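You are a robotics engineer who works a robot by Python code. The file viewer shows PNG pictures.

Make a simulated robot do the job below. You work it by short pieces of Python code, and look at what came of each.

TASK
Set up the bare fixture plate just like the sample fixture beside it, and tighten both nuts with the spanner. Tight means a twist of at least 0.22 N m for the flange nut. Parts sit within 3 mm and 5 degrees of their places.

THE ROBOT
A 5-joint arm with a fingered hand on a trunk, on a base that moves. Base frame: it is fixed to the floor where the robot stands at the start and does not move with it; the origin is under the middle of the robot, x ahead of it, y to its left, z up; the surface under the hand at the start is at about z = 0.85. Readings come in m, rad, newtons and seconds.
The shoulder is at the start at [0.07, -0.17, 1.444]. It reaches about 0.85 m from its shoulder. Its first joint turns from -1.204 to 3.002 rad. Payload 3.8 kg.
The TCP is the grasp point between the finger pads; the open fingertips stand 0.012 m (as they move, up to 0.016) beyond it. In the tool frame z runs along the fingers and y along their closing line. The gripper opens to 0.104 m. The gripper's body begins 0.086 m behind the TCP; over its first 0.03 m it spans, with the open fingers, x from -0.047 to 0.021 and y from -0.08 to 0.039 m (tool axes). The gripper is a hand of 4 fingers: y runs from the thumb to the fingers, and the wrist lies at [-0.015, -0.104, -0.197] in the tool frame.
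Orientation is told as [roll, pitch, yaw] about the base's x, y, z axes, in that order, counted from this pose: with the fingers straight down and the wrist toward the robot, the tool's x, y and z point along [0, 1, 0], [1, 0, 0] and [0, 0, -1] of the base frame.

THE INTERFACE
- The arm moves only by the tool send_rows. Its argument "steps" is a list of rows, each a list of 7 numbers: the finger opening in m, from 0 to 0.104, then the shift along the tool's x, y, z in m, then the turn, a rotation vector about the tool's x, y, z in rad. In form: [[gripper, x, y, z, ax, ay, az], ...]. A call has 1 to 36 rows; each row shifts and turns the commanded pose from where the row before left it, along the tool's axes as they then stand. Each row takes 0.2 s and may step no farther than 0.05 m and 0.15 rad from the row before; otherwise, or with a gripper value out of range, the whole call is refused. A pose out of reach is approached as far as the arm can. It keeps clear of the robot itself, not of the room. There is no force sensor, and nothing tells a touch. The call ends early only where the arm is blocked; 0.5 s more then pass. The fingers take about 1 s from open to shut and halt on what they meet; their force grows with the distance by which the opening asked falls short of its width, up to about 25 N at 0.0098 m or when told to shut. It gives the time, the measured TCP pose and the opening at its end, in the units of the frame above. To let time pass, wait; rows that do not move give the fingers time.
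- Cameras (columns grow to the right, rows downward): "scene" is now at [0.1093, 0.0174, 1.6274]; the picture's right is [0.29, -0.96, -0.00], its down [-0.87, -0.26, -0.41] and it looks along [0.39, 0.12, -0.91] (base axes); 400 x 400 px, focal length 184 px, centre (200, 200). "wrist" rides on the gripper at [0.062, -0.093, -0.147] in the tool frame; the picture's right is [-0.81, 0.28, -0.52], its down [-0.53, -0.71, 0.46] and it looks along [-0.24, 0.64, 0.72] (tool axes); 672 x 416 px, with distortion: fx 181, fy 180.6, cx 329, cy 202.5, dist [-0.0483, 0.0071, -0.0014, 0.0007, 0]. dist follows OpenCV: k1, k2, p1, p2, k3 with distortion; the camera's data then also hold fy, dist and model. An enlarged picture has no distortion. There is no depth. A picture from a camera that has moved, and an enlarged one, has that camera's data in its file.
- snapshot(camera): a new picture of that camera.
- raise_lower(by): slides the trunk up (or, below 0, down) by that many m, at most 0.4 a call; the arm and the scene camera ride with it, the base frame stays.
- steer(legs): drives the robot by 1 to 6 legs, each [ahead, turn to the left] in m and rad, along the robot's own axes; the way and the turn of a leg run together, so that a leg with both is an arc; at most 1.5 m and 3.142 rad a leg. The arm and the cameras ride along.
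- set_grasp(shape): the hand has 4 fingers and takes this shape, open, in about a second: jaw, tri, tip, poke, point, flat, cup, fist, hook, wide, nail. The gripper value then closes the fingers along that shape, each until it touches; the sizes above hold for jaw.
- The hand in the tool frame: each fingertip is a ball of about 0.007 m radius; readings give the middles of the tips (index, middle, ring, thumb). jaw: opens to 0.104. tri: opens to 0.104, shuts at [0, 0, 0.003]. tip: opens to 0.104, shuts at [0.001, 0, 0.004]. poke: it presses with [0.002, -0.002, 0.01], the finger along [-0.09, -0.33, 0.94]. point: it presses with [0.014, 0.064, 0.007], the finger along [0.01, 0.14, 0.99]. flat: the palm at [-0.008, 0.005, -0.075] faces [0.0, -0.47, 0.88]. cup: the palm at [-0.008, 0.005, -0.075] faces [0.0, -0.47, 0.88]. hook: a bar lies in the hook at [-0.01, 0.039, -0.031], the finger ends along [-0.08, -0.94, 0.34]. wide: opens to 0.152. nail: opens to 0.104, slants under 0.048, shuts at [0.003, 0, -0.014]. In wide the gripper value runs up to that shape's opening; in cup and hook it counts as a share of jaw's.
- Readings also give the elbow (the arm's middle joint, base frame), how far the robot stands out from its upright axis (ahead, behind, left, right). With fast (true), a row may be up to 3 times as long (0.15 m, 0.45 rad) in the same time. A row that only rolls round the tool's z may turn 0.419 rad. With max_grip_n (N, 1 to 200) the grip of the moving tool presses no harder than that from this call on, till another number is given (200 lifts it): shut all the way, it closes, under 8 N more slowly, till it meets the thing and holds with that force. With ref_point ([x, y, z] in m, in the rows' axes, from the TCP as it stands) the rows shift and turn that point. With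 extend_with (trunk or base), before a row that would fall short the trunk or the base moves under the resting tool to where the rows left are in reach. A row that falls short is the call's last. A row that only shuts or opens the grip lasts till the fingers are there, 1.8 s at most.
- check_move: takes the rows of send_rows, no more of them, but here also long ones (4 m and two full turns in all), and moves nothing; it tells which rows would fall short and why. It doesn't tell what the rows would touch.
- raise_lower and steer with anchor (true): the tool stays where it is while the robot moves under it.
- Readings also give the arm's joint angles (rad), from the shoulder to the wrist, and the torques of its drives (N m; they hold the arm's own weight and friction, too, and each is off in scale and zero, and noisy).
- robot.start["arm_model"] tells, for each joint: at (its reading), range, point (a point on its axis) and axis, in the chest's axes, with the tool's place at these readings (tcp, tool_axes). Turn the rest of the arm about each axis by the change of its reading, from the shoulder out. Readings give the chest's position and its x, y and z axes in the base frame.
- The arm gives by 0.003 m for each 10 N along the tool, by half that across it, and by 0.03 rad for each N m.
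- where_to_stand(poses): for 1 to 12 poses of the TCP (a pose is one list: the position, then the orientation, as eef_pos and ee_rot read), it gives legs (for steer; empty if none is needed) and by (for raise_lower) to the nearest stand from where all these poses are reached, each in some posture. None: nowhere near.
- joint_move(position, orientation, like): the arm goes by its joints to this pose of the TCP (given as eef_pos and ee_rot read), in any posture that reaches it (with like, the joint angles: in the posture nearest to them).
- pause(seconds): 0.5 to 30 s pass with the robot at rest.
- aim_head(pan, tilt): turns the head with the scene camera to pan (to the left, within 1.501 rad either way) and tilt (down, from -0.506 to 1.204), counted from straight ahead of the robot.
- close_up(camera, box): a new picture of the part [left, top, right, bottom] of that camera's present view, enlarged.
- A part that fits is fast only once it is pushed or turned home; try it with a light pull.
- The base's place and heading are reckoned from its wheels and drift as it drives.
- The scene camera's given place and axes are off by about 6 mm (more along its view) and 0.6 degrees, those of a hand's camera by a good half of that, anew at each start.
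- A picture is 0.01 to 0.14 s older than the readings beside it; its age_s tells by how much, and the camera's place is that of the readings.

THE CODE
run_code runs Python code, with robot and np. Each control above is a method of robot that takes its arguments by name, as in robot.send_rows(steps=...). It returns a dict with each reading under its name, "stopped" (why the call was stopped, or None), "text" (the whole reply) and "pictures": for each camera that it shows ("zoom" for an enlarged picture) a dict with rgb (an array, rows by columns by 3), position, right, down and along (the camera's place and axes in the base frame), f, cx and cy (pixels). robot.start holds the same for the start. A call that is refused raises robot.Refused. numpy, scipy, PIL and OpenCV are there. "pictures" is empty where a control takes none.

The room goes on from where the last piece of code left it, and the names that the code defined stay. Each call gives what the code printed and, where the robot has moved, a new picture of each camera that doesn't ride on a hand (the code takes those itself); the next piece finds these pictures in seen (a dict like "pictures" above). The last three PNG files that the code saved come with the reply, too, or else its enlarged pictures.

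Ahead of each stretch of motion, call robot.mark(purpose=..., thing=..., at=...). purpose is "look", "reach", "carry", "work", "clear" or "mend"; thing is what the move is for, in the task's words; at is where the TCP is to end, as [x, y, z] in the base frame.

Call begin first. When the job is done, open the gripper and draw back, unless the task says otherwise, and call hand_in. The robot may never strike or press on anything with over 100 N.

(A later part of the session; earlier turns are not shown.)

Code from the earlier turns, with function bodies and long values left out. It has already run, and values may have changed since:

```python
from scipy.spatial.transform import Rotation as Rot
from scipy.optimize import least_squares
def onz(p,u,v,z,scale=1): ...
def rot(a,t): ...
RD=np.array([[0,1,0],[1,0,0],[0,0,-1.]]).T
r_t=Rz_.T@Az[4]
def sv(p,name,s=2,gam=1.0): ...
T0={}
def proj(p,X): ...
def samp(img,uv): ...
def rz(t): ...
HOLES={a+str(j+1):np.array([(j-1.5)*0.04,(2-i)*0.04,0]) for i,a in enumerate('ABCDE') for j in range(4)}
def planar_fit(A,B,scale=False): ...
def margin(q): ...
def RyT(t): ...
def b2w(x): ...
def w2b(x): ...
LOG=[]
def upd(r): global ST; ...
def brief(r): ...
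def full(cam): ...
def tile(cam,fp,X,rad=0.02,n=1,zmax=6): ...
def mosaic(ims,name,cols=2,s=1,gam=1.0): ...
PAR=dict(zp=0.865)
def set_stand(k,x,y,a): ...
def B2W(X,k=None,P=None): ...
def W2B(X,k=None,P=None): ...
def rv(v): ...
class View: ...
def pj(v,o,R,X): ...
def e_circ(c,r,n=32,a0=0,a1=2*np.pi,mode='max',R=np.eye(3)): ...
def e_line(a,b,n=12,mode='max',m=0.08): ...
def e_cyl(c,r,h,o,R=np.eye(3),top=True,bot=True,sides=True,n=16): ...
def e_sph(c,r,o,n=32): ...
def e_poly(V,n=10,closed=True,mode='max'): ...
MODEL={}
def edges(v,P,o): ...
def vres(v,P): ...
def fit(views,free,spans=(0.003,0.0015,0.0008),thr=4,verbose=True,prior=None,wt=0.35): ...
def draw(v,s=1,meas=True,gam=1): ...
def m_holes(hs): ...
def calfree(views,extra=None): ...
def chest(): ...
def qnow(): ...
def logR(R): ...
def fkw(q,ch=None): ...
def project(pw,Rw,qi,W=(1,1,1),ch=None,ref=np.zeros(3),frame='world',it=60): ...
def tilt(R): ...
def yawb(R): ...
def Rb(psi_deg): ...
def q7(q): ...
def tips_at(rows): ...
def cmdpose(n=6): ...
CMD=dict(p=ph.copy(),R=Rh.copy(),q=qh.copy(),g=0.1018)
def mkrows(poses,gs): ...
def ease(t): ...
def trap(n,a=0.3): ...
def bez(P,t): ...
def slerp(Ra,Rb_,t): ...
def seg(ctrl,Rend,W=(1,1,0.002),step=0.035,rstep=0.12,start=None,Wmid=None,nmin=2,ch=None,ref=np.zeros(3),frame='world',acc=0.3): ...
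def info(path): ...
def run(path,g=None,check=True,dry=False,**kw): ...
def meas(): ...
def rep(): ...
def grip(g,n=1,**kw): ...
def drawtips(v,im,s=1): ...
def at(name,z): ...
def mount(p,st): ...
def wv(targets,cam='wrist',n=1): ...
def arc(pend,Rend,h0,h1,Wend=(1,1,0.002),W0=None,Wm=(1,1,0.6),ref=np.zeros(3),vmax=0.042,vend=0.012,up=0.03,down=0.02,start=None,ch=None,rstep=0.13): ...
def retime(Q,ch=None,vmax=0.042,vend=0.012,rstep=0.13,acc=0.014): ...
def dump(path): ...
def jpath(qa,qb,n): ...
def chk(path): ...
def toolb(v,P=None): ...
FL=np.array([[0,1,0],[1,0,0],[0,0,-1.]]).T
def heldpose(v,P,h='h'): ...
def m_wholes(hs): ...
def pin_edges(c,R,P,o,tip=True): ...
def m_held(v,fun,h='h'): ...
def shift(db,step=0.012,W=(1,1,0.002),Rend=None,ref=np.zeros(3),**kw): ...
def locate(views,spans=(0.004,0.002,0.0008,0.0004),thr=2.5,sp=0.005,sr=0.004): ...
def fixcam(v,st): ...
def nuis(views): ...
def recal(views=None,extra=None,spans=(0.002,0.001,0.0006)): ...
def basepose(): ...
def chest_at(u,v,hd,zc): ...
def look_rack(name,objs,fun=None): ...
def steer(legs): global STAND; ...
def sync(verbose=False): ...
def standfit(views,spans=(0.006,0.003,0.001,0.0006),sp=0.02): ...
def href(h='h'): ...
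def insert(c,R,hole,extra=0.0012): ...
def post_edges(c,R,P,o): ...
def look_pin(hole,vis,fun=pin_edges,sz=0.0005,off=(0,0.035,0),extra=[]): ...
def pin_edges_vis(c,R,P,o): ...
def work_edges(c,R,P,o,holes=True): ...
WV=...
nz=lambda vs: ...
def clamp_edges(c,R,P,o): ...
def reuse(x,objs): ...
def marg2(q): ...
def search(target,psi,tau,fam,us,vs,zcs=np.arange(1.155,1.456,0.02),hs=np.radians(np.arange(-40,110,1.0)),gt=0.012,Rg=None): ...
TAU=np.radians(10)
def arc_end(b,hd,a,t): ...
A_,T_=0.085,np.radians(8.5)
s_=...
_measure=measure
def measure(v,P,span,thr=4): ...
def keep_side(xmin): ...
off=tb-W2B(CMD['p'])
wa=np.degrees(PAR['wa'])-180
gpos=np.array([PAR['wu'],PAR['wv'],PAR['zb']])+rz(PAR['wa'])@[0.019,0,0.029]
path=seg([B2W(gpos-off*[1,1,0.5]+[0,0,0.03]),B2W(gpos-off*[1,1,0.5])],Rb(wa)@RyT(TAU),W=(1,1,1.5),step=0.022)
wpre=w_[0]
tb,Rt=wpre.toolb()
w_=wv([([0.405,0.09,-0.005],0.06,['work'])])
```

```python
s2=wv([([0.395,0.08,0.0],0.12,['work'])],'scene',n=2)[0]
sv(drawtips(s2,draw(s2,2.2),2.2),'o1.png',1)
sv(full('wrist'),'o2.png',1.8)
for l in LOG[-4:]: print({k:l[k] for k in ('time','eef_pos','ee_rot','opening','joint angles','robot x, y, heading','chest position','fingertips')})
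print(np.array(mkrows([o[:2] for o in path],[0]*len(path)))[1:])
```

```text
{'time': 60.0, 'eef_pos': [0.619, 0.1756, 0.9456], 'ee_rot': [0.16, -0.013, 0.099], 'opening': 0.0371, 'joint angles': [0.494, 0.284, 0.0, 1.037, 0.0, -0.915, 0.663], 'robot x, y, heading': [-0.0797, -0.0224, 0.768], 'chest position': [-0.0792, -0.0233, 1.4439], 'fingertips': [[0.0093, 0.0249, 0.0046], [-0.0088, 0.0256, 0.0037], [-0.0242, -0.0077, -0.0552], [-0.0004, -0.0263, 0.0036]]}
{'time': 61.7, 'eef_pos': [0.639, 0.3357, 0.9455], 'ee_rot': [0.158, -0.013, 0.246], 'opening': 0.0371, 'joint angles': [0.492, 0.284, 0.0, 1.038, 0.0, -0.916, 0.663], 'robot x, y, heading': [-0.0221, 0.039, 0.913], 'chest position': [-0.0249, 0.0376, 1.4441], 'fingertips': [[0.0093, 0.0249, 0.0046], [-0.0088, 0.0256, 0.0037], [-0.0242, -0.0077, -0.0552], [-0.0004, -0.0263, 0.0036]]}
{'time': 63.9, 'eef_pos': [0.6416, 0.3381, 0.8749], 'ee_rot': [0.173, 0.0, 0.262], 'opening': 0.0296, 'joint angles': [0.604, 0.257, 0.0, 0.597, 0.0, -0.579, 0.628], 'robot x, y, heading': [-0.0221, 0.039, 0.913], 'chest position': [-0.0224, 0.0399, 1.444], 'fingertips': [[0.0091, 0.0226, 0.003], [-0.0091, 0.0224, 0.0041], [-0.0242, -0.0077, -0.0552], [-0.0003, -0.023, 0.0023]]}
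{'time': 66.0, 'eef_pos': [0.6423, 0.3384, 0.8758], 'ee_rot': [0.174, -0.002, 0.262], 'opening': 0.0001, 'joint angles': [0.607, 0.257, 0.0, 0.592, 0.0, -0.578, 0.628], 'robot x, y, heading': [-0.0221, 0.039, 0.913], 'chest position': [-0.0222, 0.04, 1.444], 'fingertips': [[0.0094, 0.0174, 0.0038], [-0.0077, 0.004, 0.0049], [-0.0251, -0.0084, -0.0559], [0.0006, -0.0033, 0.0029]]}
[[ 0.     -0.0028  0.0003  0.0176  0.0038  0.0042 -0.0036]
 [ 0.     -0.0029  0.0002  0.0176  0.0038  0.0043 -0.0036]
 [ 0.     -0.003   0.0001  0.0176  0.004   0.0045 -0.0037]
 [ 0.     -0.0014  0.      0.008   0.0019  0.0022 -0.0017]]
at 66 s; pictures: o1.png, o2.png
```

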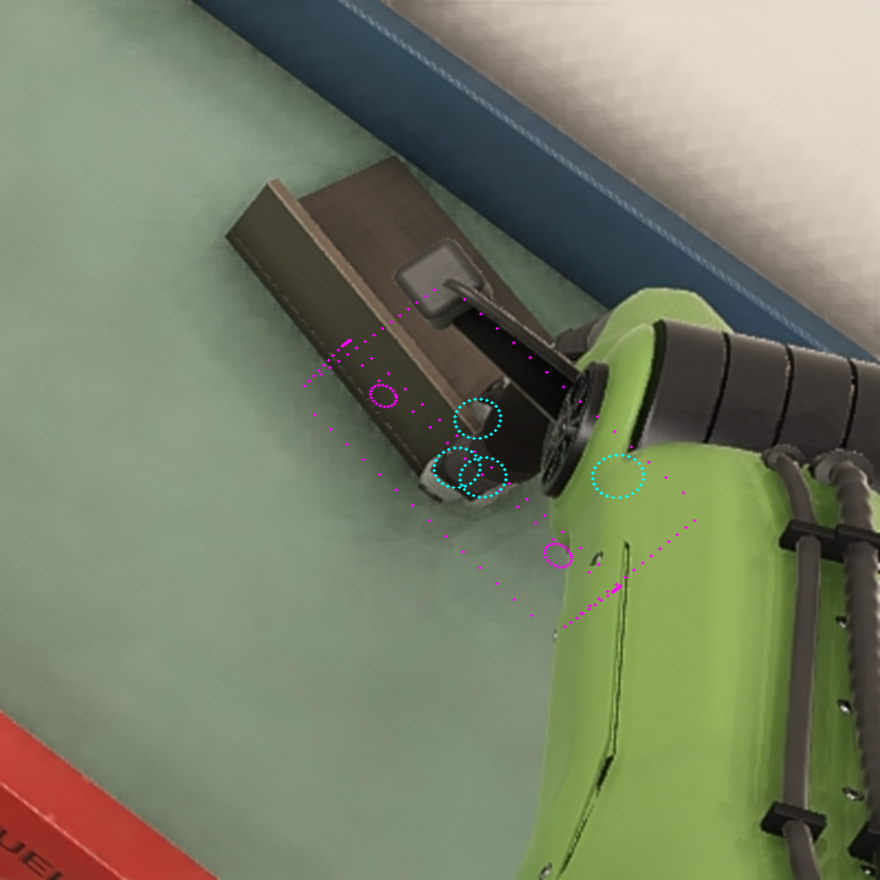

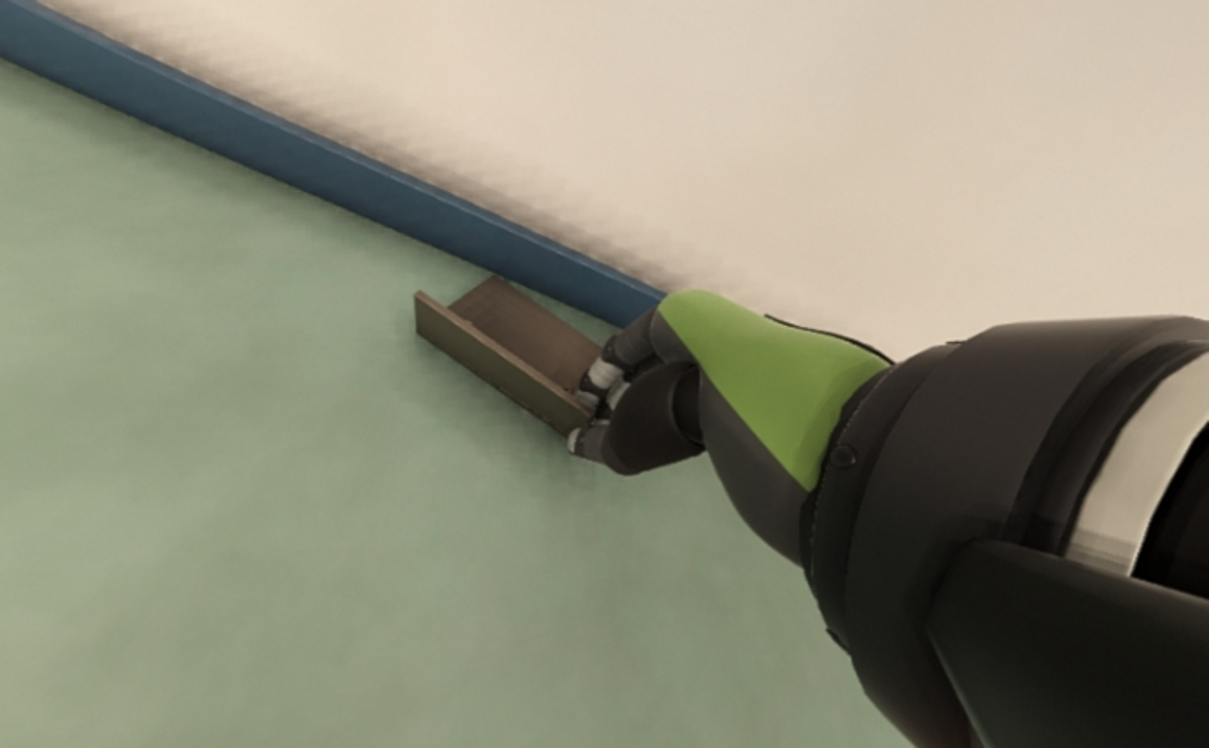

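```python
q=s2.pb();a_=onz(q,275,181,0.015,2.2);b_=onz(q,227,236,-0.02,2.2);c_=onz(q,396,157,-0.015,2.2);d_=onz(q,421,475,-0.02,2.2);print(a_,b_,c_,d_)
e2=(b_-d_);e2[2]=0;e2/=np.linalg.norm(e2);ang_=np.arctan2(e2[1],e2[0])+np.pi/2;print(np.degrees(ang_))
cen=b_-0.06*e2-rz(ang_)@[0.0225,0,0]
OLDW=(PAR['wu'],PAR['wv'],PAR['wa'])
PAR.update(wu=cen[0],wv=cen[1],wa=ang_)
s2.keep=lambda v,X:((X-[PAR['wu'],PAR['wv'],0])@rz(PAR['wa']))[:,1]<0.045
w_=wv([(cen+[0,0,0.015],0.075,['work'])]);w_[0].keep=keep_side(0.014)
for k in range(6): PAR[f'n{w_[0].pose}_{k}']=0
fit([s2]+w_,dict(wu=.005,wv=.005,wa=.05,**nuis(w_)),(0.004,0.002,0.001),thr=3)
print('moved by',PAR['wu']-OLDW[0],PAR['wv']-OLDW[1],np.degrees(PAR['wa']-OLDW[2]))
mosaic([draw(s2,1.5),draw(w_[0],1.4,gam=0.8)],'o1.png',2)
print('rail',onz(q,450,175,-0.02,2.2),onz(q,600,300,-0.02,2.2))
```

```text
[0.4217 0.1829 0.015 ] [ 0.4195  0.1838 -0.02  ] [ 0.493   0.1619 -0.015 ] [ 0.3882  0.0735 -0.02  ]
164.14295522848357
views [(100, 0.61), (96, 0.54)]
wu=423.18(0.10)  wv=120.39(0.10)  wa=2859.25(1.55)
moved by 0.025924418896419055 0.05833249574831786 -10.467815702152606
rail [ 0.5064  0.1435 -0.02  ] [ 0.5009  0.0726 -0.02  ]
at 66 s; pictures: o1.png
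```

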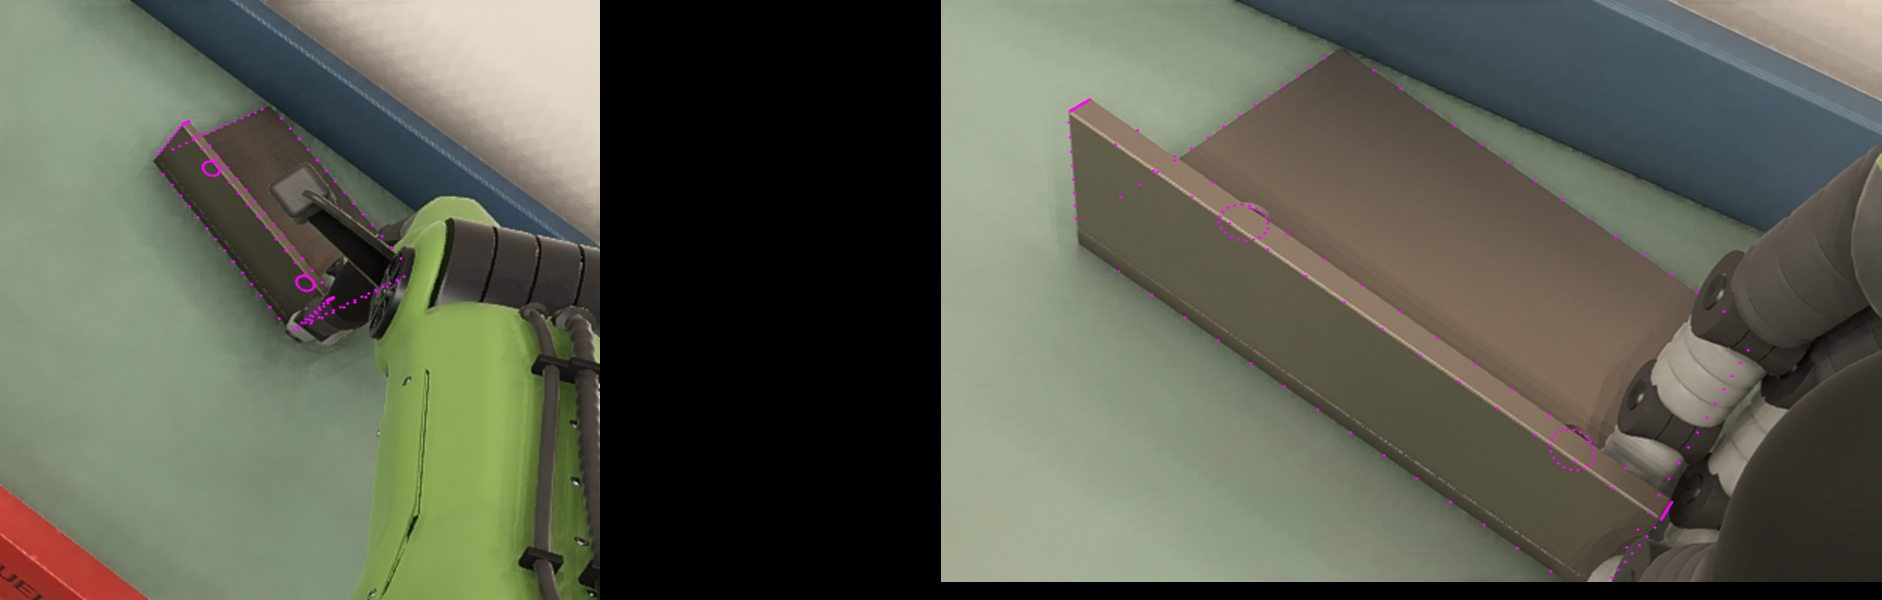

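```python
r=upd(robot.check_move(steps=[[0,0,0,0,0,0,0]]))if False else None
wa=np.degrees(PAR['wa'])-180
gpos=np.array([PAR['wu'],PAR['wv'],PAR['zb']])+rz(PAR['wa'])@[0.019,0,0.029];print(gpos,wa)
b,hd=basepose();print(b,hd)
for tau in (10,12):
  for zc in (1.41,1.39,1.37):
    print(tau,zc,search(gpos,np.radians(wa),np.radians(tau),0,[b[0]],[b[1]],zcs=np.array([zc]),hs=np.radians(np.arange(20,70,0.25)),gt=0.003)[:1])
for h2 in (31.5,36,40,44):
    ch=chest_at(b[0],b[1],h2,1.385)
    q=project(B2W(gpos),Rb(wa)@RyT(TAU),[0.6,0.3,0.7,-0.6,0.65],(3,0.05,3),ch,frame='tool');R_=fkw(q,ch)[1]
    print(h2,q.round(2),np.degrees(logR((Rb(wa)@RyT(TAU)).T@R_)).round(1))
```

```text
[0.4049 0.1257 0.009 ] -16.17702599715645
[-0.3463  0.0229  0.5779] 31.515296922301697
10 1.41 [(0.56, -0.346, 0.023, 51, 1.41, [0.41, 0.53, 0.86, -0.85, 1.13])]
10 1.39 [(0.65, -0.346, 0.023, 50, 1.39, [0.42, 0.51, 0.95, -0.92, 1.1])]
10 1.37 [(0.72, -0.346, 0.023, 48, 1.37, [0.43, 0.5, 1.02, -0.99, 1.07])]
12 1.41 [(0.56, -0.346, 0.023, 50, 1.41, [0.42, 0.51, 0.86, -0.82, 1.12])]
12 1.39 [(0.64, -0.346, 0.023, 48, 1.39, [0.43, 0.49, 0.94, -0.89, 1.09])]
12 1.37 [(0.71, -0.346, 0.023, 46, 1.37, [0.44, 0.47, 1.01, -0.96, 1.06])]
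31.5 [ 0.61  0.22  0.75 -0.63  0.92] [ 0.  15.1 -0. ]
36 [ 0.55  0.3   0.84 -0.71  0.98] [ 0.  12.2 -0. ]
40 [ 0.51  0.36  0.9  -0.78  1.02] [ 0.   9.2 -0. ]
44 [ 0.46  0.43  0.94 -0.85  1.06] [ 0.   5.6 -0. ]
at 66 s; pictures: none, as the robot has not moved
```

```python
ZC=1.395
s=search(gpos,np.radians(wa),TAU,0,[b[0]],[b[1]],zcs=np.array([ZC]),hs=np.radians(np.arange(40,60,0.1)),gt=0.001);print(s)
H2=50.0;ch=chest_at(b[0],b[1],H2,ZC)
qg=project(B2W(gpos),Rb(wa)@RyT(TAU),s[0][5],(1,1,1),ch);print(qg,np.degrees(logR((Rb(wa)@RyT(TAU)).T@fkw(qg,ch)[1])))
ph_,Rh_=fkw(qg);print(W2B(ph_))
robot.mark(purpose='mend',thing='angle workpiece',at=B2W(gpos).round(3).tolist())
grip(0.04)
path=arc(ph_,Rh_,0.09,0.03,Wend=(1,1,1),up=0.025,down=0.0,Wm=(1,1,1),vmax=0.035);info(path);dump(path)
run(path,dry=True)
```

```text
[(0.63, -0.346, 0.023, 50, 1.395, [0.42, 0.52, 0.93, -0.9, 1.11])]
[ 0.4135  0.5182  0.9272 -0.9045  1.1085] [-0.0493 -0.0269  0.0185]
[ 0.3988 -0.1178  0.058 ]
t 67.2 bench mm [380.7  66.4   8.3] err mm [ 1.4  1.1 -0.5] rot err [-1. -0.  1.] yaw -5.7 tilt 10.0 open 0.04 chest z 1.444 tq [13.54, 4.05, 4.55, 0.61, 0.06]
tips [[9.0, 27.1, 3.4], [-8.9, 27.5, 3.8], [-24.2, -7.7, -56.0], [0.1, -29.1, 2.7]]
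rows 10 margin 0.66 maxtilt 10.0 end [ 0.3988 -0.1178  0.058 ] yaw -34.7 tilt 10.0 q [ 0.41  0.52  0.93 -0.9   1.11]
[379.3  65.2  18.6] yaw -6 tilt 9.8 [ 0.57  0.26  0.7  -0.65  0.64]
[379.5  63.3  36.2] yaw -7 tilt 9.7 [ 0.53  0.27  0.82 -0.74  0.66]
[380.8  51.3  58.3] yaw -9 tilt 9.8 [ 0.49  0.3   0.96 -0.85  0.71]
[383.8  23.1  74.1] yaw -14 tilt 9.7 [ 0.46  0.35  1.05 -0.93  0.79]
[387.3  -9.9  81.1] yaw -19 tilt 9.7 [ 0.43  0.4   1.09 -0.97  0.87]
[390.9 -43.5  83. ] yaw -24 tilt 9.8 [ 0.41  0.44  1.09 -0.99  0.96]
[394.3 -76.   81.2] yaw -29 tilt 9.7 [ 0.4   0.48  1.07 -1.    1.04]
[ 397.  -100.9   76.3] yaw -33 tilt 9.7 [ 0.4   0.51  1.03 -0.98  1.08]
[ 398.5 -115.7   67.4] yaw -34 tilt 9.7 [ 0.4   0.52  0.98 -0.94  1.1 ]
[ 398.8 -117.8   58. ] yaw -35 tilt 10.0 [ 0.41  0.52  0.93 -0.9   1.11]
in reach
at 67 s; pictures: scene
```

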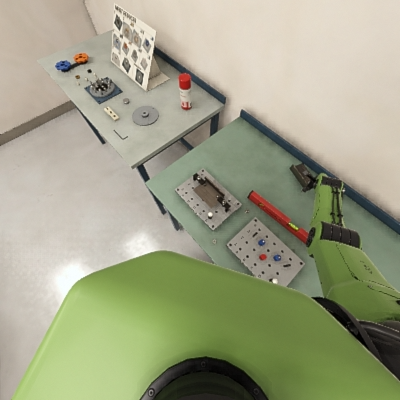

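```python
run(path,check=False)
steer([[0.0,float(np.radians(H2-hd))]])
def look_work(xmin=0.012,spans=(0.004,0.003,0.0015,0.0008)):
    cen=np.array([PAR['wu'],PAR['wv'],PAR['zb']])
    w_=wv([(cen+rz(PAR['wa'])@[-0.01,-0.028,0.015],0.06,['work'])]);w_[0].keep=keep_side(xmin)
    locate(w_,spans=spans,sp=0.003,sr=0.003);x=w_[0];tb,Rt=x.toolb()
    g=cen+rz(PAR['wa'])@[0.0198,0,0.029];print('n',len(vres(x,PAR)),'flange mid - tool (bench)',(g-tb)*1e3,'in tool',Rt.T@(g-tb)*1e3,'rot',np.degrees(logR((rz(PAR['wa']-np.pi)@RD@RyT(TAU)).T@Rt)))
    sv(drawtips(x,draw(x,1.6,gam=0.8),1.6),'o1.png',1);return x
s_=wv([([0,0.34,0.015],0.13,['sholes']),([0,0.03,0],0.13,[m_holes(['A1','A2','A4','B1','B2','B4','C4']),'plate'])],'scene');standfit(s_)
x=look_work()
```

```text
t 69.7 bench mm [ 399.4 -118.1   56.6] err mm [ 0.7 -0.3 -1.4] rot err [-2.  4. -0.] yaw -34.7 tilt 9.8 open 0.0404 chest z 1.444 tq [10.1, 9.3, 4.57, 0.37, 0.03]
cmd vs model [0.5 1.  0.6] q diff [ 0.002 -0.002 -0.004  0.002 -0.001] fit 0.63
base (array([-0.3479,  0.0217,  0.5777]), np.float64(50.08512290836939))
t 71.2 bench mm [405.  126.4  57. ] err mm [-0.2 -0.2 -0.3] rot err [-0. -1.  0.] yaw -16.1 tilt 9.7 open 0.0404 chest z 1.4438 tq [11.41, 8.6, 4.19, 0.57, 0.08]
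stand change [0.7 0.9 0.7] med [0.85, 0.59] {'s33': [-0.0, -0.3, -0.7, -0.3, 0.3, -0.1]}
med [1.21] tool by vision [405.26 119.62  51.94] -reading [ 1.18 -5.93 -5.05] -cmd [ 1.03 -6.13 -5.31]
n 64 flange mid - tool (bench) [ -1.1023   6.2846 -42.9416] in tool [-1.791  -2.8301 43.2836] rot [-0.0066  0.0004 -0.4969]
at 71 s; pictures: scene, o1.png
```

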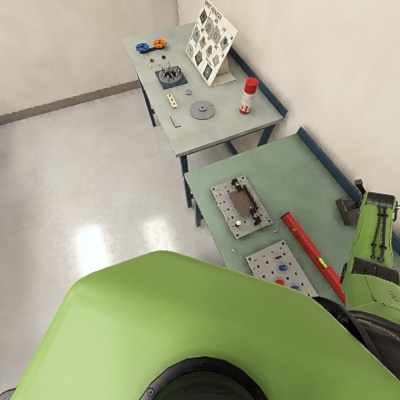

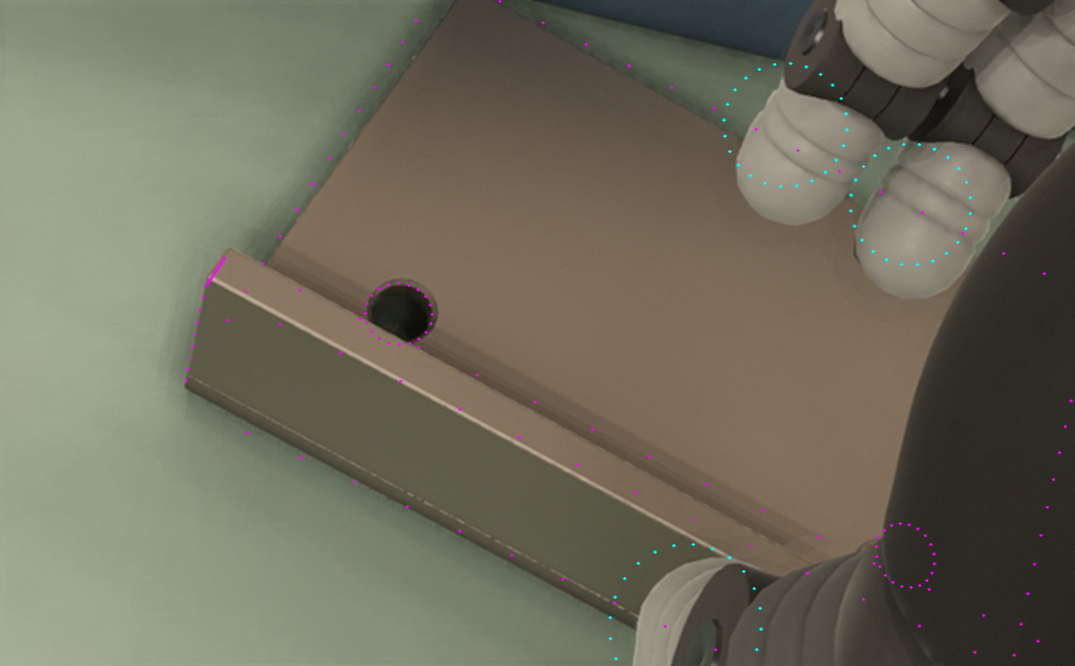

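```python
def refit_work(x,extra={},spans=(0.005,0.004,0.003,0.002,0.001)):
    for k in range(6): PAR[f'n{x.pose}_{k}']=0
    s2=wv([([PAR['wu'],PAR['wv']+0.02,0.0],0.07,['work'])],'scene',n=2)[0]
    s2.keep=lambda v,X:((X-[PAR['wu'],PAR['wv'],0])@rz(PAR['wa']))[:,1]<-0.005
    n=nuis([x,s2]);fit([x,s2],dict(wu=.005,wv=.005,wa=.05,**n,**extra),spans,thr=3,prior={k:0 for k in n})
    tb,Rt=x.toolb();cen=np.array([PAR['wu'],PAR['wv'],PAR['zb']])
    g=cen+rz(PAR['wa'])@[0.0198,0,0.029];print('flange mid - tool (bench)',(g-tb)*1e3,'in tool',Rt.T@(g-tb)*1e3,'rot',np.degrees(logR((rz(PAR['wa']-np.pi)@RD@RyT(TAU)).T@Rt)),'vis-cmd',(tb-W2B(CMD['p']))*1e3)
    mosaic([draw(s2,1.5),draw(x,1.5,gam=0.8)],'o1.png',2);return s2
PAR['wa']-=0.03
s2=refit_work(x)
```

```text
views [(68, 0.77), (59, 0.58)]
wu=421.99(0.76)  wv=124.63(0.69)  wa=2794.37(2.16)
flange mid - tool (bench) [ -0.7967   7.0205 -48.2462] in tool [-1.6923 -2.6653 48.6586] rot [ 0.7028 -0.3106 -3.7021] vis-cmd [-0.0608 -1.4042 -0.002 ]
at 71 s; pictures: none, as the robot has not moved
```

View /workdir/runs/start0/o1.png

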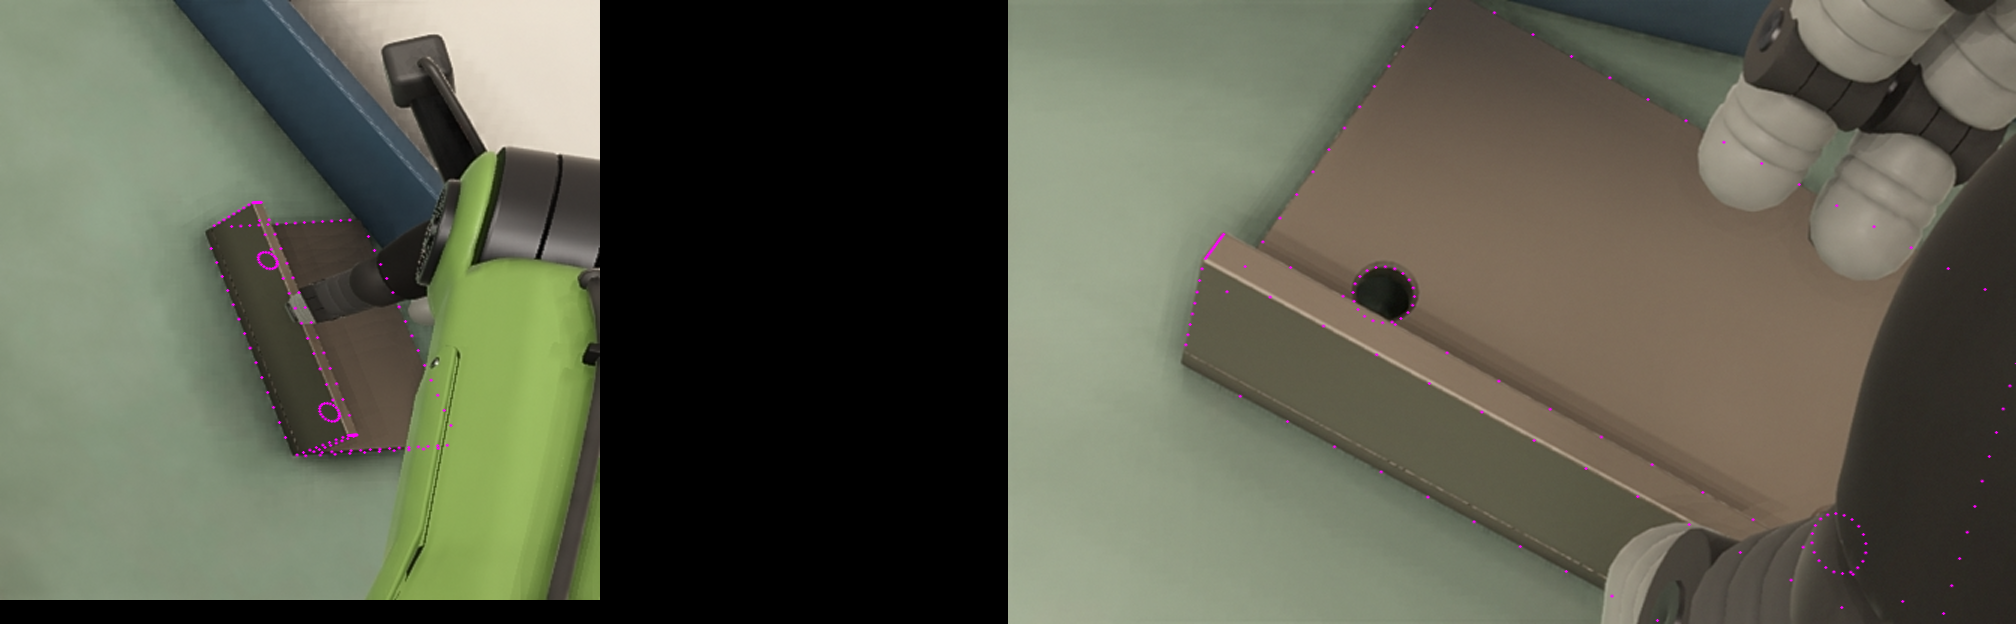

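```python
def trunk(by):
    r=upd(robot.raise_lower(by=float(by)))
    if r['stopped']: print('STOPPED',r['text'])
    sync();rep();return r
wa=np.degrees(PAR['wa'])-180
gpos=np.array([PAR['wu'],PAR['wv'],PAR['zb']])+rz(PAR['wa'])@[0.0192,0,0.029]
tb,Rt=x.toolb();d=gpos-tb;print(d)
path=shift([d[0],d[1],-0.004],W=(3,1,1),Rend=Rb(wa)@RyT(TAU),frame='tool');info(path);print(np.degrees(logR((Rb(wa)@RyT(TAU)).T@path[-1][1])))
run(path)
trunk(d[2]+0.004)
x=look_work(spans=(0.002,0.0015,0.0008))
```

```text
[-0.0002  0.0068 -0.0482]
rows 2 margin 0.86 maxtilt 12.7 end [0.404  0.1326 0.0532] yaw -17.5 tilt 12.7 q [ 0.42  0.51  0.89 -0.86  1.15]
[ 0.6849  2.7302 -2.3025]
t 72.1 bench mm [404.1 132.8  53.7] err mm [0.1 0.3 0.4] rot err [-2. -3.  1.] yaw -17.4 tilt 12.6 open 0.0404 chest z 1.443 tq [10.78, 9.18, 4.63, 0.52, 0.1]
t 73.2 bench mm [403.9 132.3  10.4] err mm [ 0.4 -0.8  0.8] rot err [ 2. -1.  1.] yaw -17.5 tilt 12.8 open 0.0404 chest z 1.3993 tq [10.66, 8.63, 4.06, 0.57, 0.05]
med [0.52] tool by vision [403.49 131.05   9.6 ] -reading [-0.36 -1.22 -0.79] -cmd [ 0.06 -2.01  0.02]
n 66 flange mid - tool (bench) [-0.119   0.3169 -0.6008] in tool [ 0.1255 -0.2079  0.6454] rot [ 0.5233  2.9506 -2.4874]
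at 73 s; pictures: scene, o1.png
```

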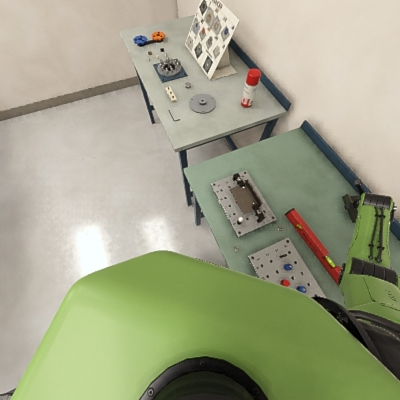

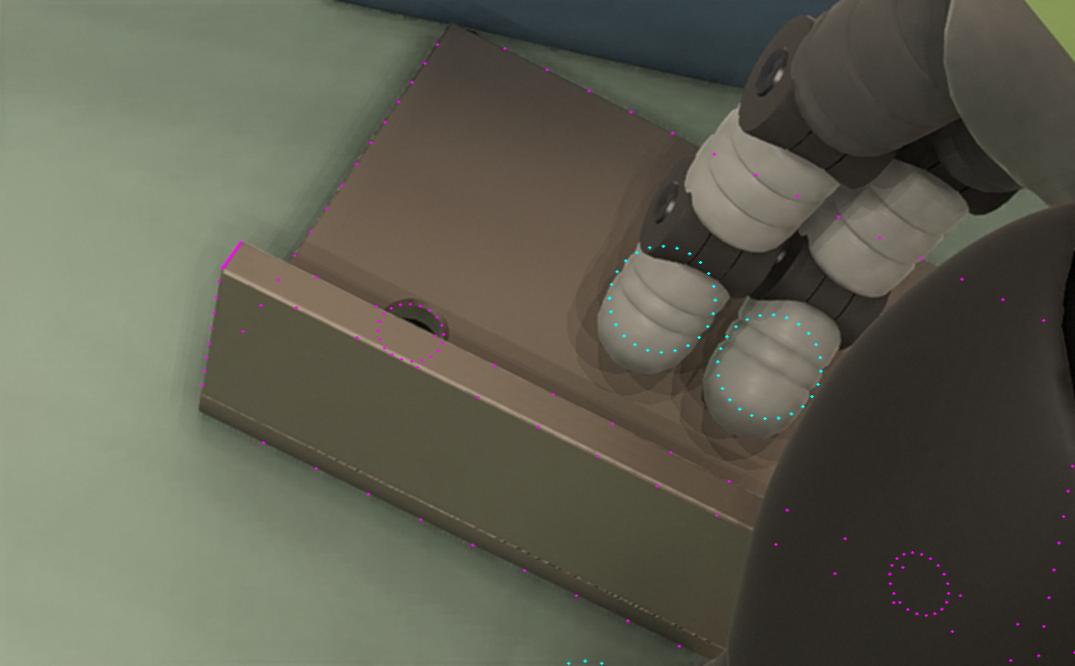

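```python
tb,Rt=x.toolb();cen=np.array([PAR['wu'],PAR['wv'],PAR['zb']])
def set_held(c,R,tb,Rt):
    h=Rt.T@(c-tb);w=logR(Rt.T@R@FL.T);PAR.update(hx=h[0],hy=h[1],hz=h[2],ha=w[0],hb=w[1],hc=w[2]);print('held',h*1e3,np.degrees(w))
# keep the half turn out of the fitted angles
def work_held(c,R,P,o): return work_edges(c,R@rz(np.pi),P,o)
set_held(cen,rz(PAR['wa']-np.pi),tb,Rt)
HF=dict(hx=.002,hy=.002,hz=.002,ha=.05,hb=.05,hc=.05)
def look_held_work(spans=(0.004,0.003,0.002,0.001,0.0007),name='o1.png'):
    p_,R_=meas();c=W2B(p_+R_@(href()+[0.03,0.005,-0.012]))
    hv=wv([(c,0.06,[])])[0];hv.objs=[m_held(hv,work_held)];hv.keep=keep_side(0.018)
    fit([hv],HF,spans,thr=3);c,R=heldpose(hv,PAR);print('origin',c*1e3,'rpy',Rot.from_matrix(R).as_euler('xyz',True))
    sv(draw(hv,1.5,gam=0.8),name,1);return hv
grip(0.0,max_grip_n=200)
hv=look_held_work(name='p1.png')
```

```text
held [-7.2284 19.5817 28.7048] [ -0.3051 -12.949    2.5286]
t 76.5 bench mm [403.2 132.1   9.9] err mm [-0.2 -1.   0.3] rot err [ 0. -0. -0.] yaw -17.6 tilt 12.7 open 0.0015 chest z 1.3992 tq [11.64, 8.48, 4.55, 0.64, 0.04]
tips [[6.0, 6.4, 4.8], [-9.3, 6.4, 2.6], [-25.0, -6.8, -64.1], [0.0, -7.1, 1.7]]
views [(63, 0.42)]
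hx=-7.55(0.05)  hy=18.26(0.30)  hz=28.16(0.42)  ha=-5.24(2.02)  hb=-230.05(3.75)  hc=36.04(2.51)
origin [419.3686 125.6923 -19.5931] rpy [ -0.4499   0.0911 -19.5847]
at 76 s; pictures: scene, p1.png
```

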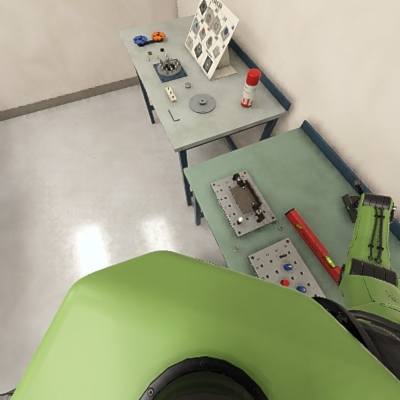

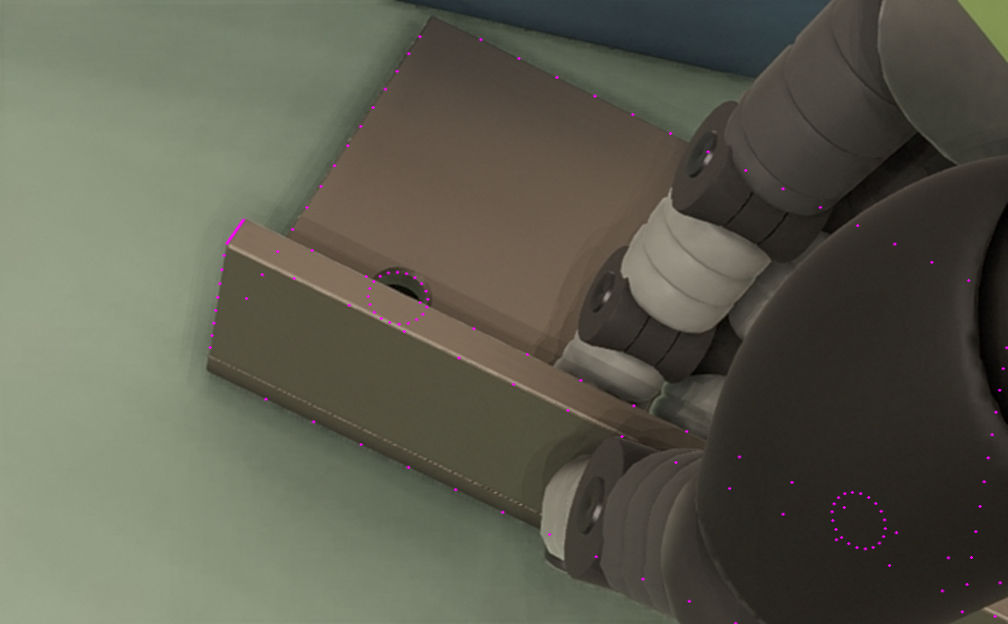

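```python
robot.mark(purpose='carry',thing='angle workpiece',at=B2W([0.04,0,0.054]).round(3).tolist())
trunk(0.02);print(ST['fingertips'])
hv=look_held_work(spans=(0.006,0.005,0.004,0.003,0.002,0.001,0.0007),name='p2.png')
```

```text
t 77.5 bench mm [402.7 133.9  29.3] err mm [-0.6  0.9 -0.3] rot err [-1. -0.  0.] yaw -17.5 tilt 12.7 open 0.0 chest z 1.419 tq [12.38, 10.32, 5.58, 0.85, 0.18]
[[0.0078, 0.0059, 0.0038], [-0.0078, 0.0066, 0.0044], [-0.025, -0.0036, -0.0659], [-0.0023, -0.0076, 0.0025]]
views [(47, 0.84)]
hx=-5.40(0.07)  hy=14.59(0.64)  hz=26.67(0.97)  ha=90.66(3.71)  hb=-200.54(4.46)  hc=-76.98(3.23)
origin [416.4439 129.0936   1.9827] rpy [  1.4047   4.85   -12.5049]
at 77 s; pictures: scene, p2.png
```

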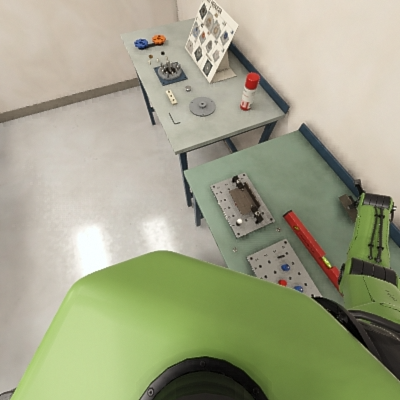

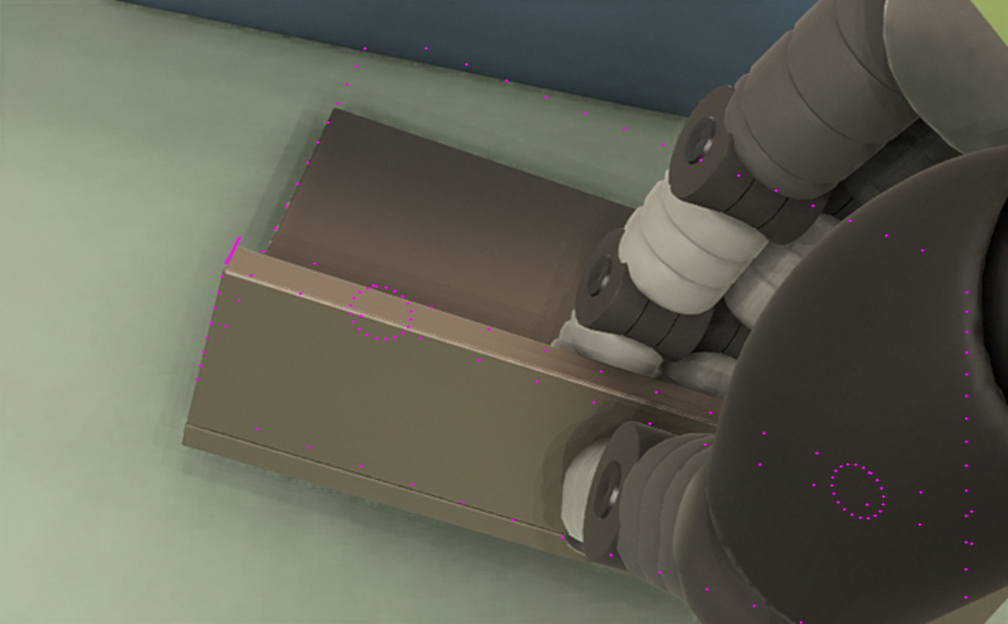

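```python
def init_held(hv,pts,scale,rot180=True):
    q=hv.pb();ks=['hx','hy','hz','ha','hb','hc'];x0=np.array([PAR[k] for k in ks])
    def f(x):
        P=dict(PAR);P.update(zip(ks,x));c,R=heldpose(hv,P);R=R@rz(np.pi) if rot180 else R
        return np.r_[np.concatenate([proj(q,c+R@np.array(X))-np.array(uv)/scale for X,uv in pts]),(x-x0)*[300,300,300,8,8,8]]
    s=least_squares(f,x0,x_scale=[1e-3]*3+[1e-2]*3);PAR.update(zip(ks,map(float,s.x)));print(s.x,s.fun.round(1))
L,Fr,B,I,t,H=[PAR[k] for k in('wL','wF','wB','wI','wT','wH')]
init_held(hv,[((B,-L,H),(226,272)),((I,-L,H),(243,248)),((B,-L,0),(183,444)),((Fr,-L,t),(334,108)),((B,-L,t),(188,424))],1.5)
fit([hv],HF,(0.003,0.002,0.001,0.0007),thr=3);c,R=heldpose(hv,PAR);print('origin',c*1e3,'rpy',Rot.from_matrix(R).as_euler('xyz',True))
Rw=R@rz(np.pi);print([((c+Rw@np.array(X))*1e3).round(1) for X in[(Fr,-L,0),(Fr,L,0),(B,-L,0),(B,L,0)]])
sv(draw(hv,1.5,gam=0.8),'p3.png',1)
```

```text
[-0.0071  0.0127  0.0343  0.2784 -0.2283 -0.1015] [ 1.5  0.1 -1.7 -0.5 -0.3  1.   0.3 -0.3  0.3 -0.5 -0.5 -0.6  2.3  1.5 -0.2 -0.2]
views [(49, 0.37)]
hx=-6.79(0.06)  hy=13.01(0.34)  hz=34.26(0.57)  ha=273.57(2.09)  hb=-242.15(3.52)  hc=-100.30(2.59)
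origin [415.0019 129.8762  -5.7274] rpy [ -0.2794  15.1866 -10.0793]
[array([479.1, 179.5, -20.8]), array([458.2,  61.2, -20.2]), array([404.3, 192.8,  -0.2]), array([383.4,  74.5,   0.4])]
at 77 s; pictures: p3.png
```

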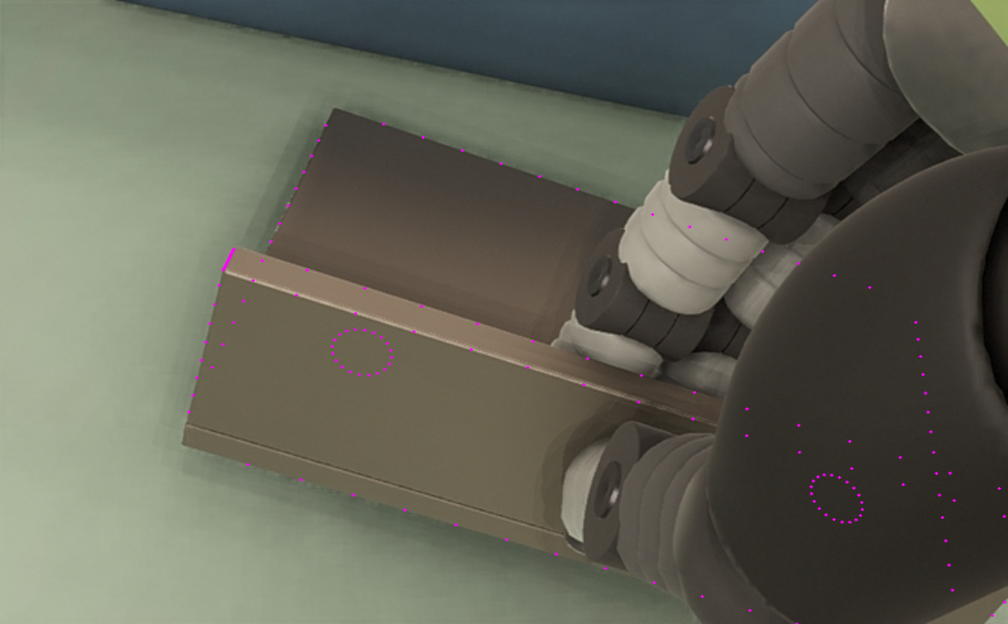

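```python
PAR.update(lu=0.185,lv=0.02,la=0.05,lL=0.2,lW=0.011,lH=0.05)
def box_edges(c,R,hx,hy,h,o,n=12,mode='max'):
    T=lambda *a:c+R@np.array(a);oc=R.T@(o-c);E=e_poly([T(hx,hy,h),T(-hx,hy,h),T(-hx,-hy,h),T(hx,-hy,h)],n,mode=mode)
    for s in(1,-1):
        if s*oc[0]>hx:E+=e_poly([T(s*hx,hy,h),T(s*hx,hy,0),T(s*hx,-hy,0),T(s*hx,-hy,h)],n,closed=False,mode=mode)
        if s*oc[1]>hy:E+=e_poly([T(hx,s*hy,h),T(hx,s*hy,0),T(-hx,s*hy,0),T(-hx,s*hy,h)],n,closed=False,mode=mode)
    return E
MODEL['level']=lambda P,o:box_edges(np.array([P['lu'],P['lv'],P['zb']]),rz(P['la']),P['lW'],P['lL'],P['lH'],o)
LV=[View(T0['level'],'scene',0,'s0',['level'])]+wv([([0.18,0.12,0],0.13,['level'])],'scene')
q=LV[0].pb();s0=View(dict(robot.start['pictures']['scene']),'scene',0,'s0').pb()
print(onz(s0,137.5,199.5,-0.02),onz(s0,232,187,-0.02))
a_=onz(s0,137.5,199.5,-0.02);b_=onz(s0,232,187,-0.02);m=(a_+b_)/2
PAR.update(lu=m[0]+0.011,lv=m[1],la=np.arctan2(b_[0]-a_[0],a_[1]-b_[1]))
fit(LV,dict(lu=.01,lv=.01,la=.03,lL=.01,lW=.003,lH=.01),(0.008,0.005,0.003,0.002))
mosaic([draw(x,1.5) for x in LV],'p4.png',2)
for beta in (25,30,35):
  for u in (0.28,0.30):
    for zc in (1.37,1.34,1.31):
        s=search([u,0.11,0.005],np.radians(165),0,0,[-0.348],[0.022],zcs=np.array([zc]),hs=np.radians(np.arange(10,40,0.25)),gt=0.004,Rg=rot([1,0,0],np.radians(beta)))
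        print(beta,u,zc,s[:1])
  print(' place',search([0.04,0,0.05],0,0,0,[-0.348],[0.022],zcs=np.array([1.45]),hs=np.radians(np.arange(10,50,0.25)),gt=0.004,Rg=rot([1,0,0],np.radians(beta)))[:1])
print(RD@rot([1,0,0],0.6)@r_t)
```

```text
[ 0.1437  0.222  -0.02  ] [ 0.1786 -0.2276 -0.02  ]
views [(39, 0.51), (19, 0.65)]
lu=168.62(0.24)  lv=-1.87(0.36)  la=76.85(1.10)  lL=201.05(0.37)  lW=10.75(0.13)  lH=50.06(0.44)
25 0.28 1.37 []
25 0.28 1.34 []
25 0.28 1.31 []
25 0.3 1.37 []
25 0.3 1.34 []
25 0.3 1.31 []
 place [(0.37, -0.348, 0.022, 25, 1.45, [-0.17, 0.09, 1.94, -1.58, 0.47])]
30 0.28 1.37 []
30 0.28 1.34 [(0.18, -0.348, 0.022, 19, 1.34, [0.86, -0.11, 0.65, -1.6, -2.46])]
30 0.28 1.31 [(0.18, -0.348, 0.022, 19, 1.31, [0.84, -0.11, 0.8, -1.73, -2.46])]
30 0.3 1.37 []
30 0.3 1.34 []
30 0.3 1.31 [(0.1, -0.348, 0.022, 16, 1.31, [1.03, -0.14, 0.4, -1.53, -2.47])]
 place [(0.31, -0.348, 0.022, 22, 1.45, [-0.09, 0.05, 1.87, -1.67, 0.39])]
35 0.28 1.37 [(0.3, -0.348, 0.022, 25, 1.37, [0.71, -0.03, 0.83, -1.56, -2.43])]
35 0.28 1.34 [(0.3, -0.348, 0.022, 25, 1.34, [0.7, -0.03, 0.95, -1.68, -2.43])]
35 0.28 1.31 [(0.23, -0.348, 0.022, 25, 1.31, [0.7, -0.03, 1.05, -1.78, -2.43])]
35 0.3 1.37 [(0.29, -0.348, 0.022, 24, 1.37, [0.83, -0.03, 0.59, -1.45, -2.44])]
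35 0.3 1.34 [(0.3, -0.348, 0.022, 24, 1.34, [0.79, -0.03, 0.77, -1.59, -2.44])]
35 0.3 1.31 [(0.3, -0.348, 0.022, 24, 1.31, [0.79, -0.03, 0.89, -1.71, -2.44])]
 place [(0.26, -0.348, 0.022, 20, 1.45, [-0.01, 0.01, 1.78, -1.74, 0.34])]
[ 0.0457  0.     -0.999 ]
at 77 s; pictures: p4.png
```

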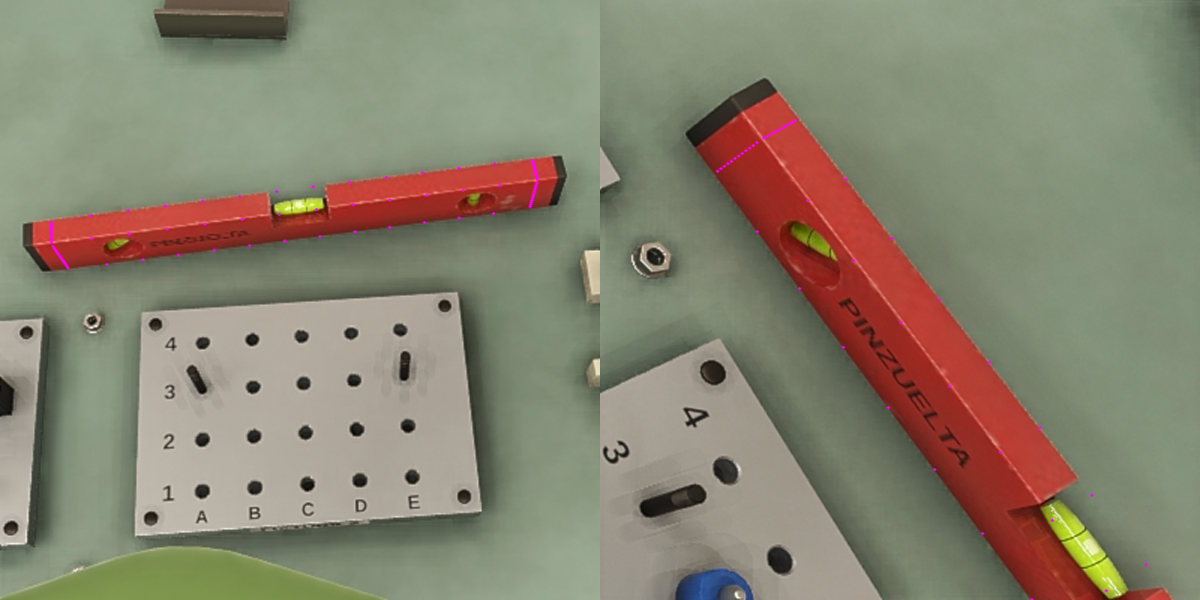

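```python
tb,Rt=hv.toolb();c,R=heldpose(hv,PAR);print('TCP in part',(R@rz(np.pi)).T@(tb-c)*1e3)
p0=W2B(CMD['p']);pe=np.array([0.272,0.112,0.0100])
path=seg([B2W([0.36,0.126,0.022]),B2W([0.285,0.114,0.022]),B2W(pe)],Rb(-15)@RyT(np.radians(12.7)),W=(3,2,0.7),Wmid=(3,2,0.7),frame='tool',step=0.018);info(path);dump(path)
print([np.degrees(logR(CMD['R'].T@o[1])).round(1) for o in path[-1:]])
robot.mark(purpose='mend',thing='angle workpiece',at=B2W(pe).round(3).tolist())
run(path)
PAR.update(hx=-0.0072,hy=0.0183,hz=0.0285,ha=0.0,hb=-0.225,hc=0.0)
hv=look_held_work(spans=(0.006,0.005,0.004,0.003,0.002,0.001,0.0007),name='p1.png')
```

```text
TCP in part [21.5832 -0.6215 30.3825]
rows 10 margin 0.91 maxtilt 13.3 end [0.272 0.112 0.01 ] yaw -9.3 tilt 13.3 q [-0.06  0.51  1.51 -0.98  1.27]
[398.4 132.2  28.7] yaw -18 tilt 12.7 [ 0.39  0.51  0.95 -0.89  1.17]
[387.8 130.5  27.3] yaw -18 tilt 12.6 [ 0.35  0.51  1.01 -0.91  1.19]
[371.4 127.9  25.4] yaw -17 tilt 12.6 [ 0.28  0.51  1.11 -0.95  1.21]
[354.2 125.2  23.9] yaw -16 tilt 12.6 [ 0.22  0.51  1.2  -0.97  1.23]
[337.  122.4  22.4] yaw -15 tilt 12.7 [ 0.16  0.51  1.28 -0.99  1.25]
[319.7 119.7  20.7] yaw -14 tilt 12.8 [ 0.1   0.51  1.35 -1.    1.26]
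[302.6 116.9  18.7] yaw -13 tilt 12.9 [ 0.04  0.52  1.42 -1.01  1.27]
[286.4 114.3  15.9] yaw -11 tilt 13.1 [-0.01  0.52  1.48 -1.    1.27]
[276.2 112.7  12.6] yaw -10 tilt 13.2 [-0.04  0.51  1.5  -0.99  1.27]
[272. 112.  10.] yaw -9 tilt 13.3 [-0.06  0.51  1.51 -0.98  1.27]
[array([ 1.8,  0.5, -8. ])]
t 80.6 bench mm [272.8 113.2  11.5] err mm [0.8 1.2 1.5] rot err [-3.  2. -0.] yaw -9.3 tilt 13.2 open 0.0001 chest z 1.419 tq [6.68, 8.14, 5.37, 0.56, 0.11]
views [(63, 0.44)]
hx=-6.67(0.05)  hy=17.18(0.40)  hz=26.19(0.56)  ha=-10.07(2.51)  hb=-232.44(3.66)  hc=-41.03(2.31)
origin [288.9463 109.6259 -15.5811] rpy [-0.108  -0.5501 -7.0131]
at 81 s; pictures: scene, p1.png
```

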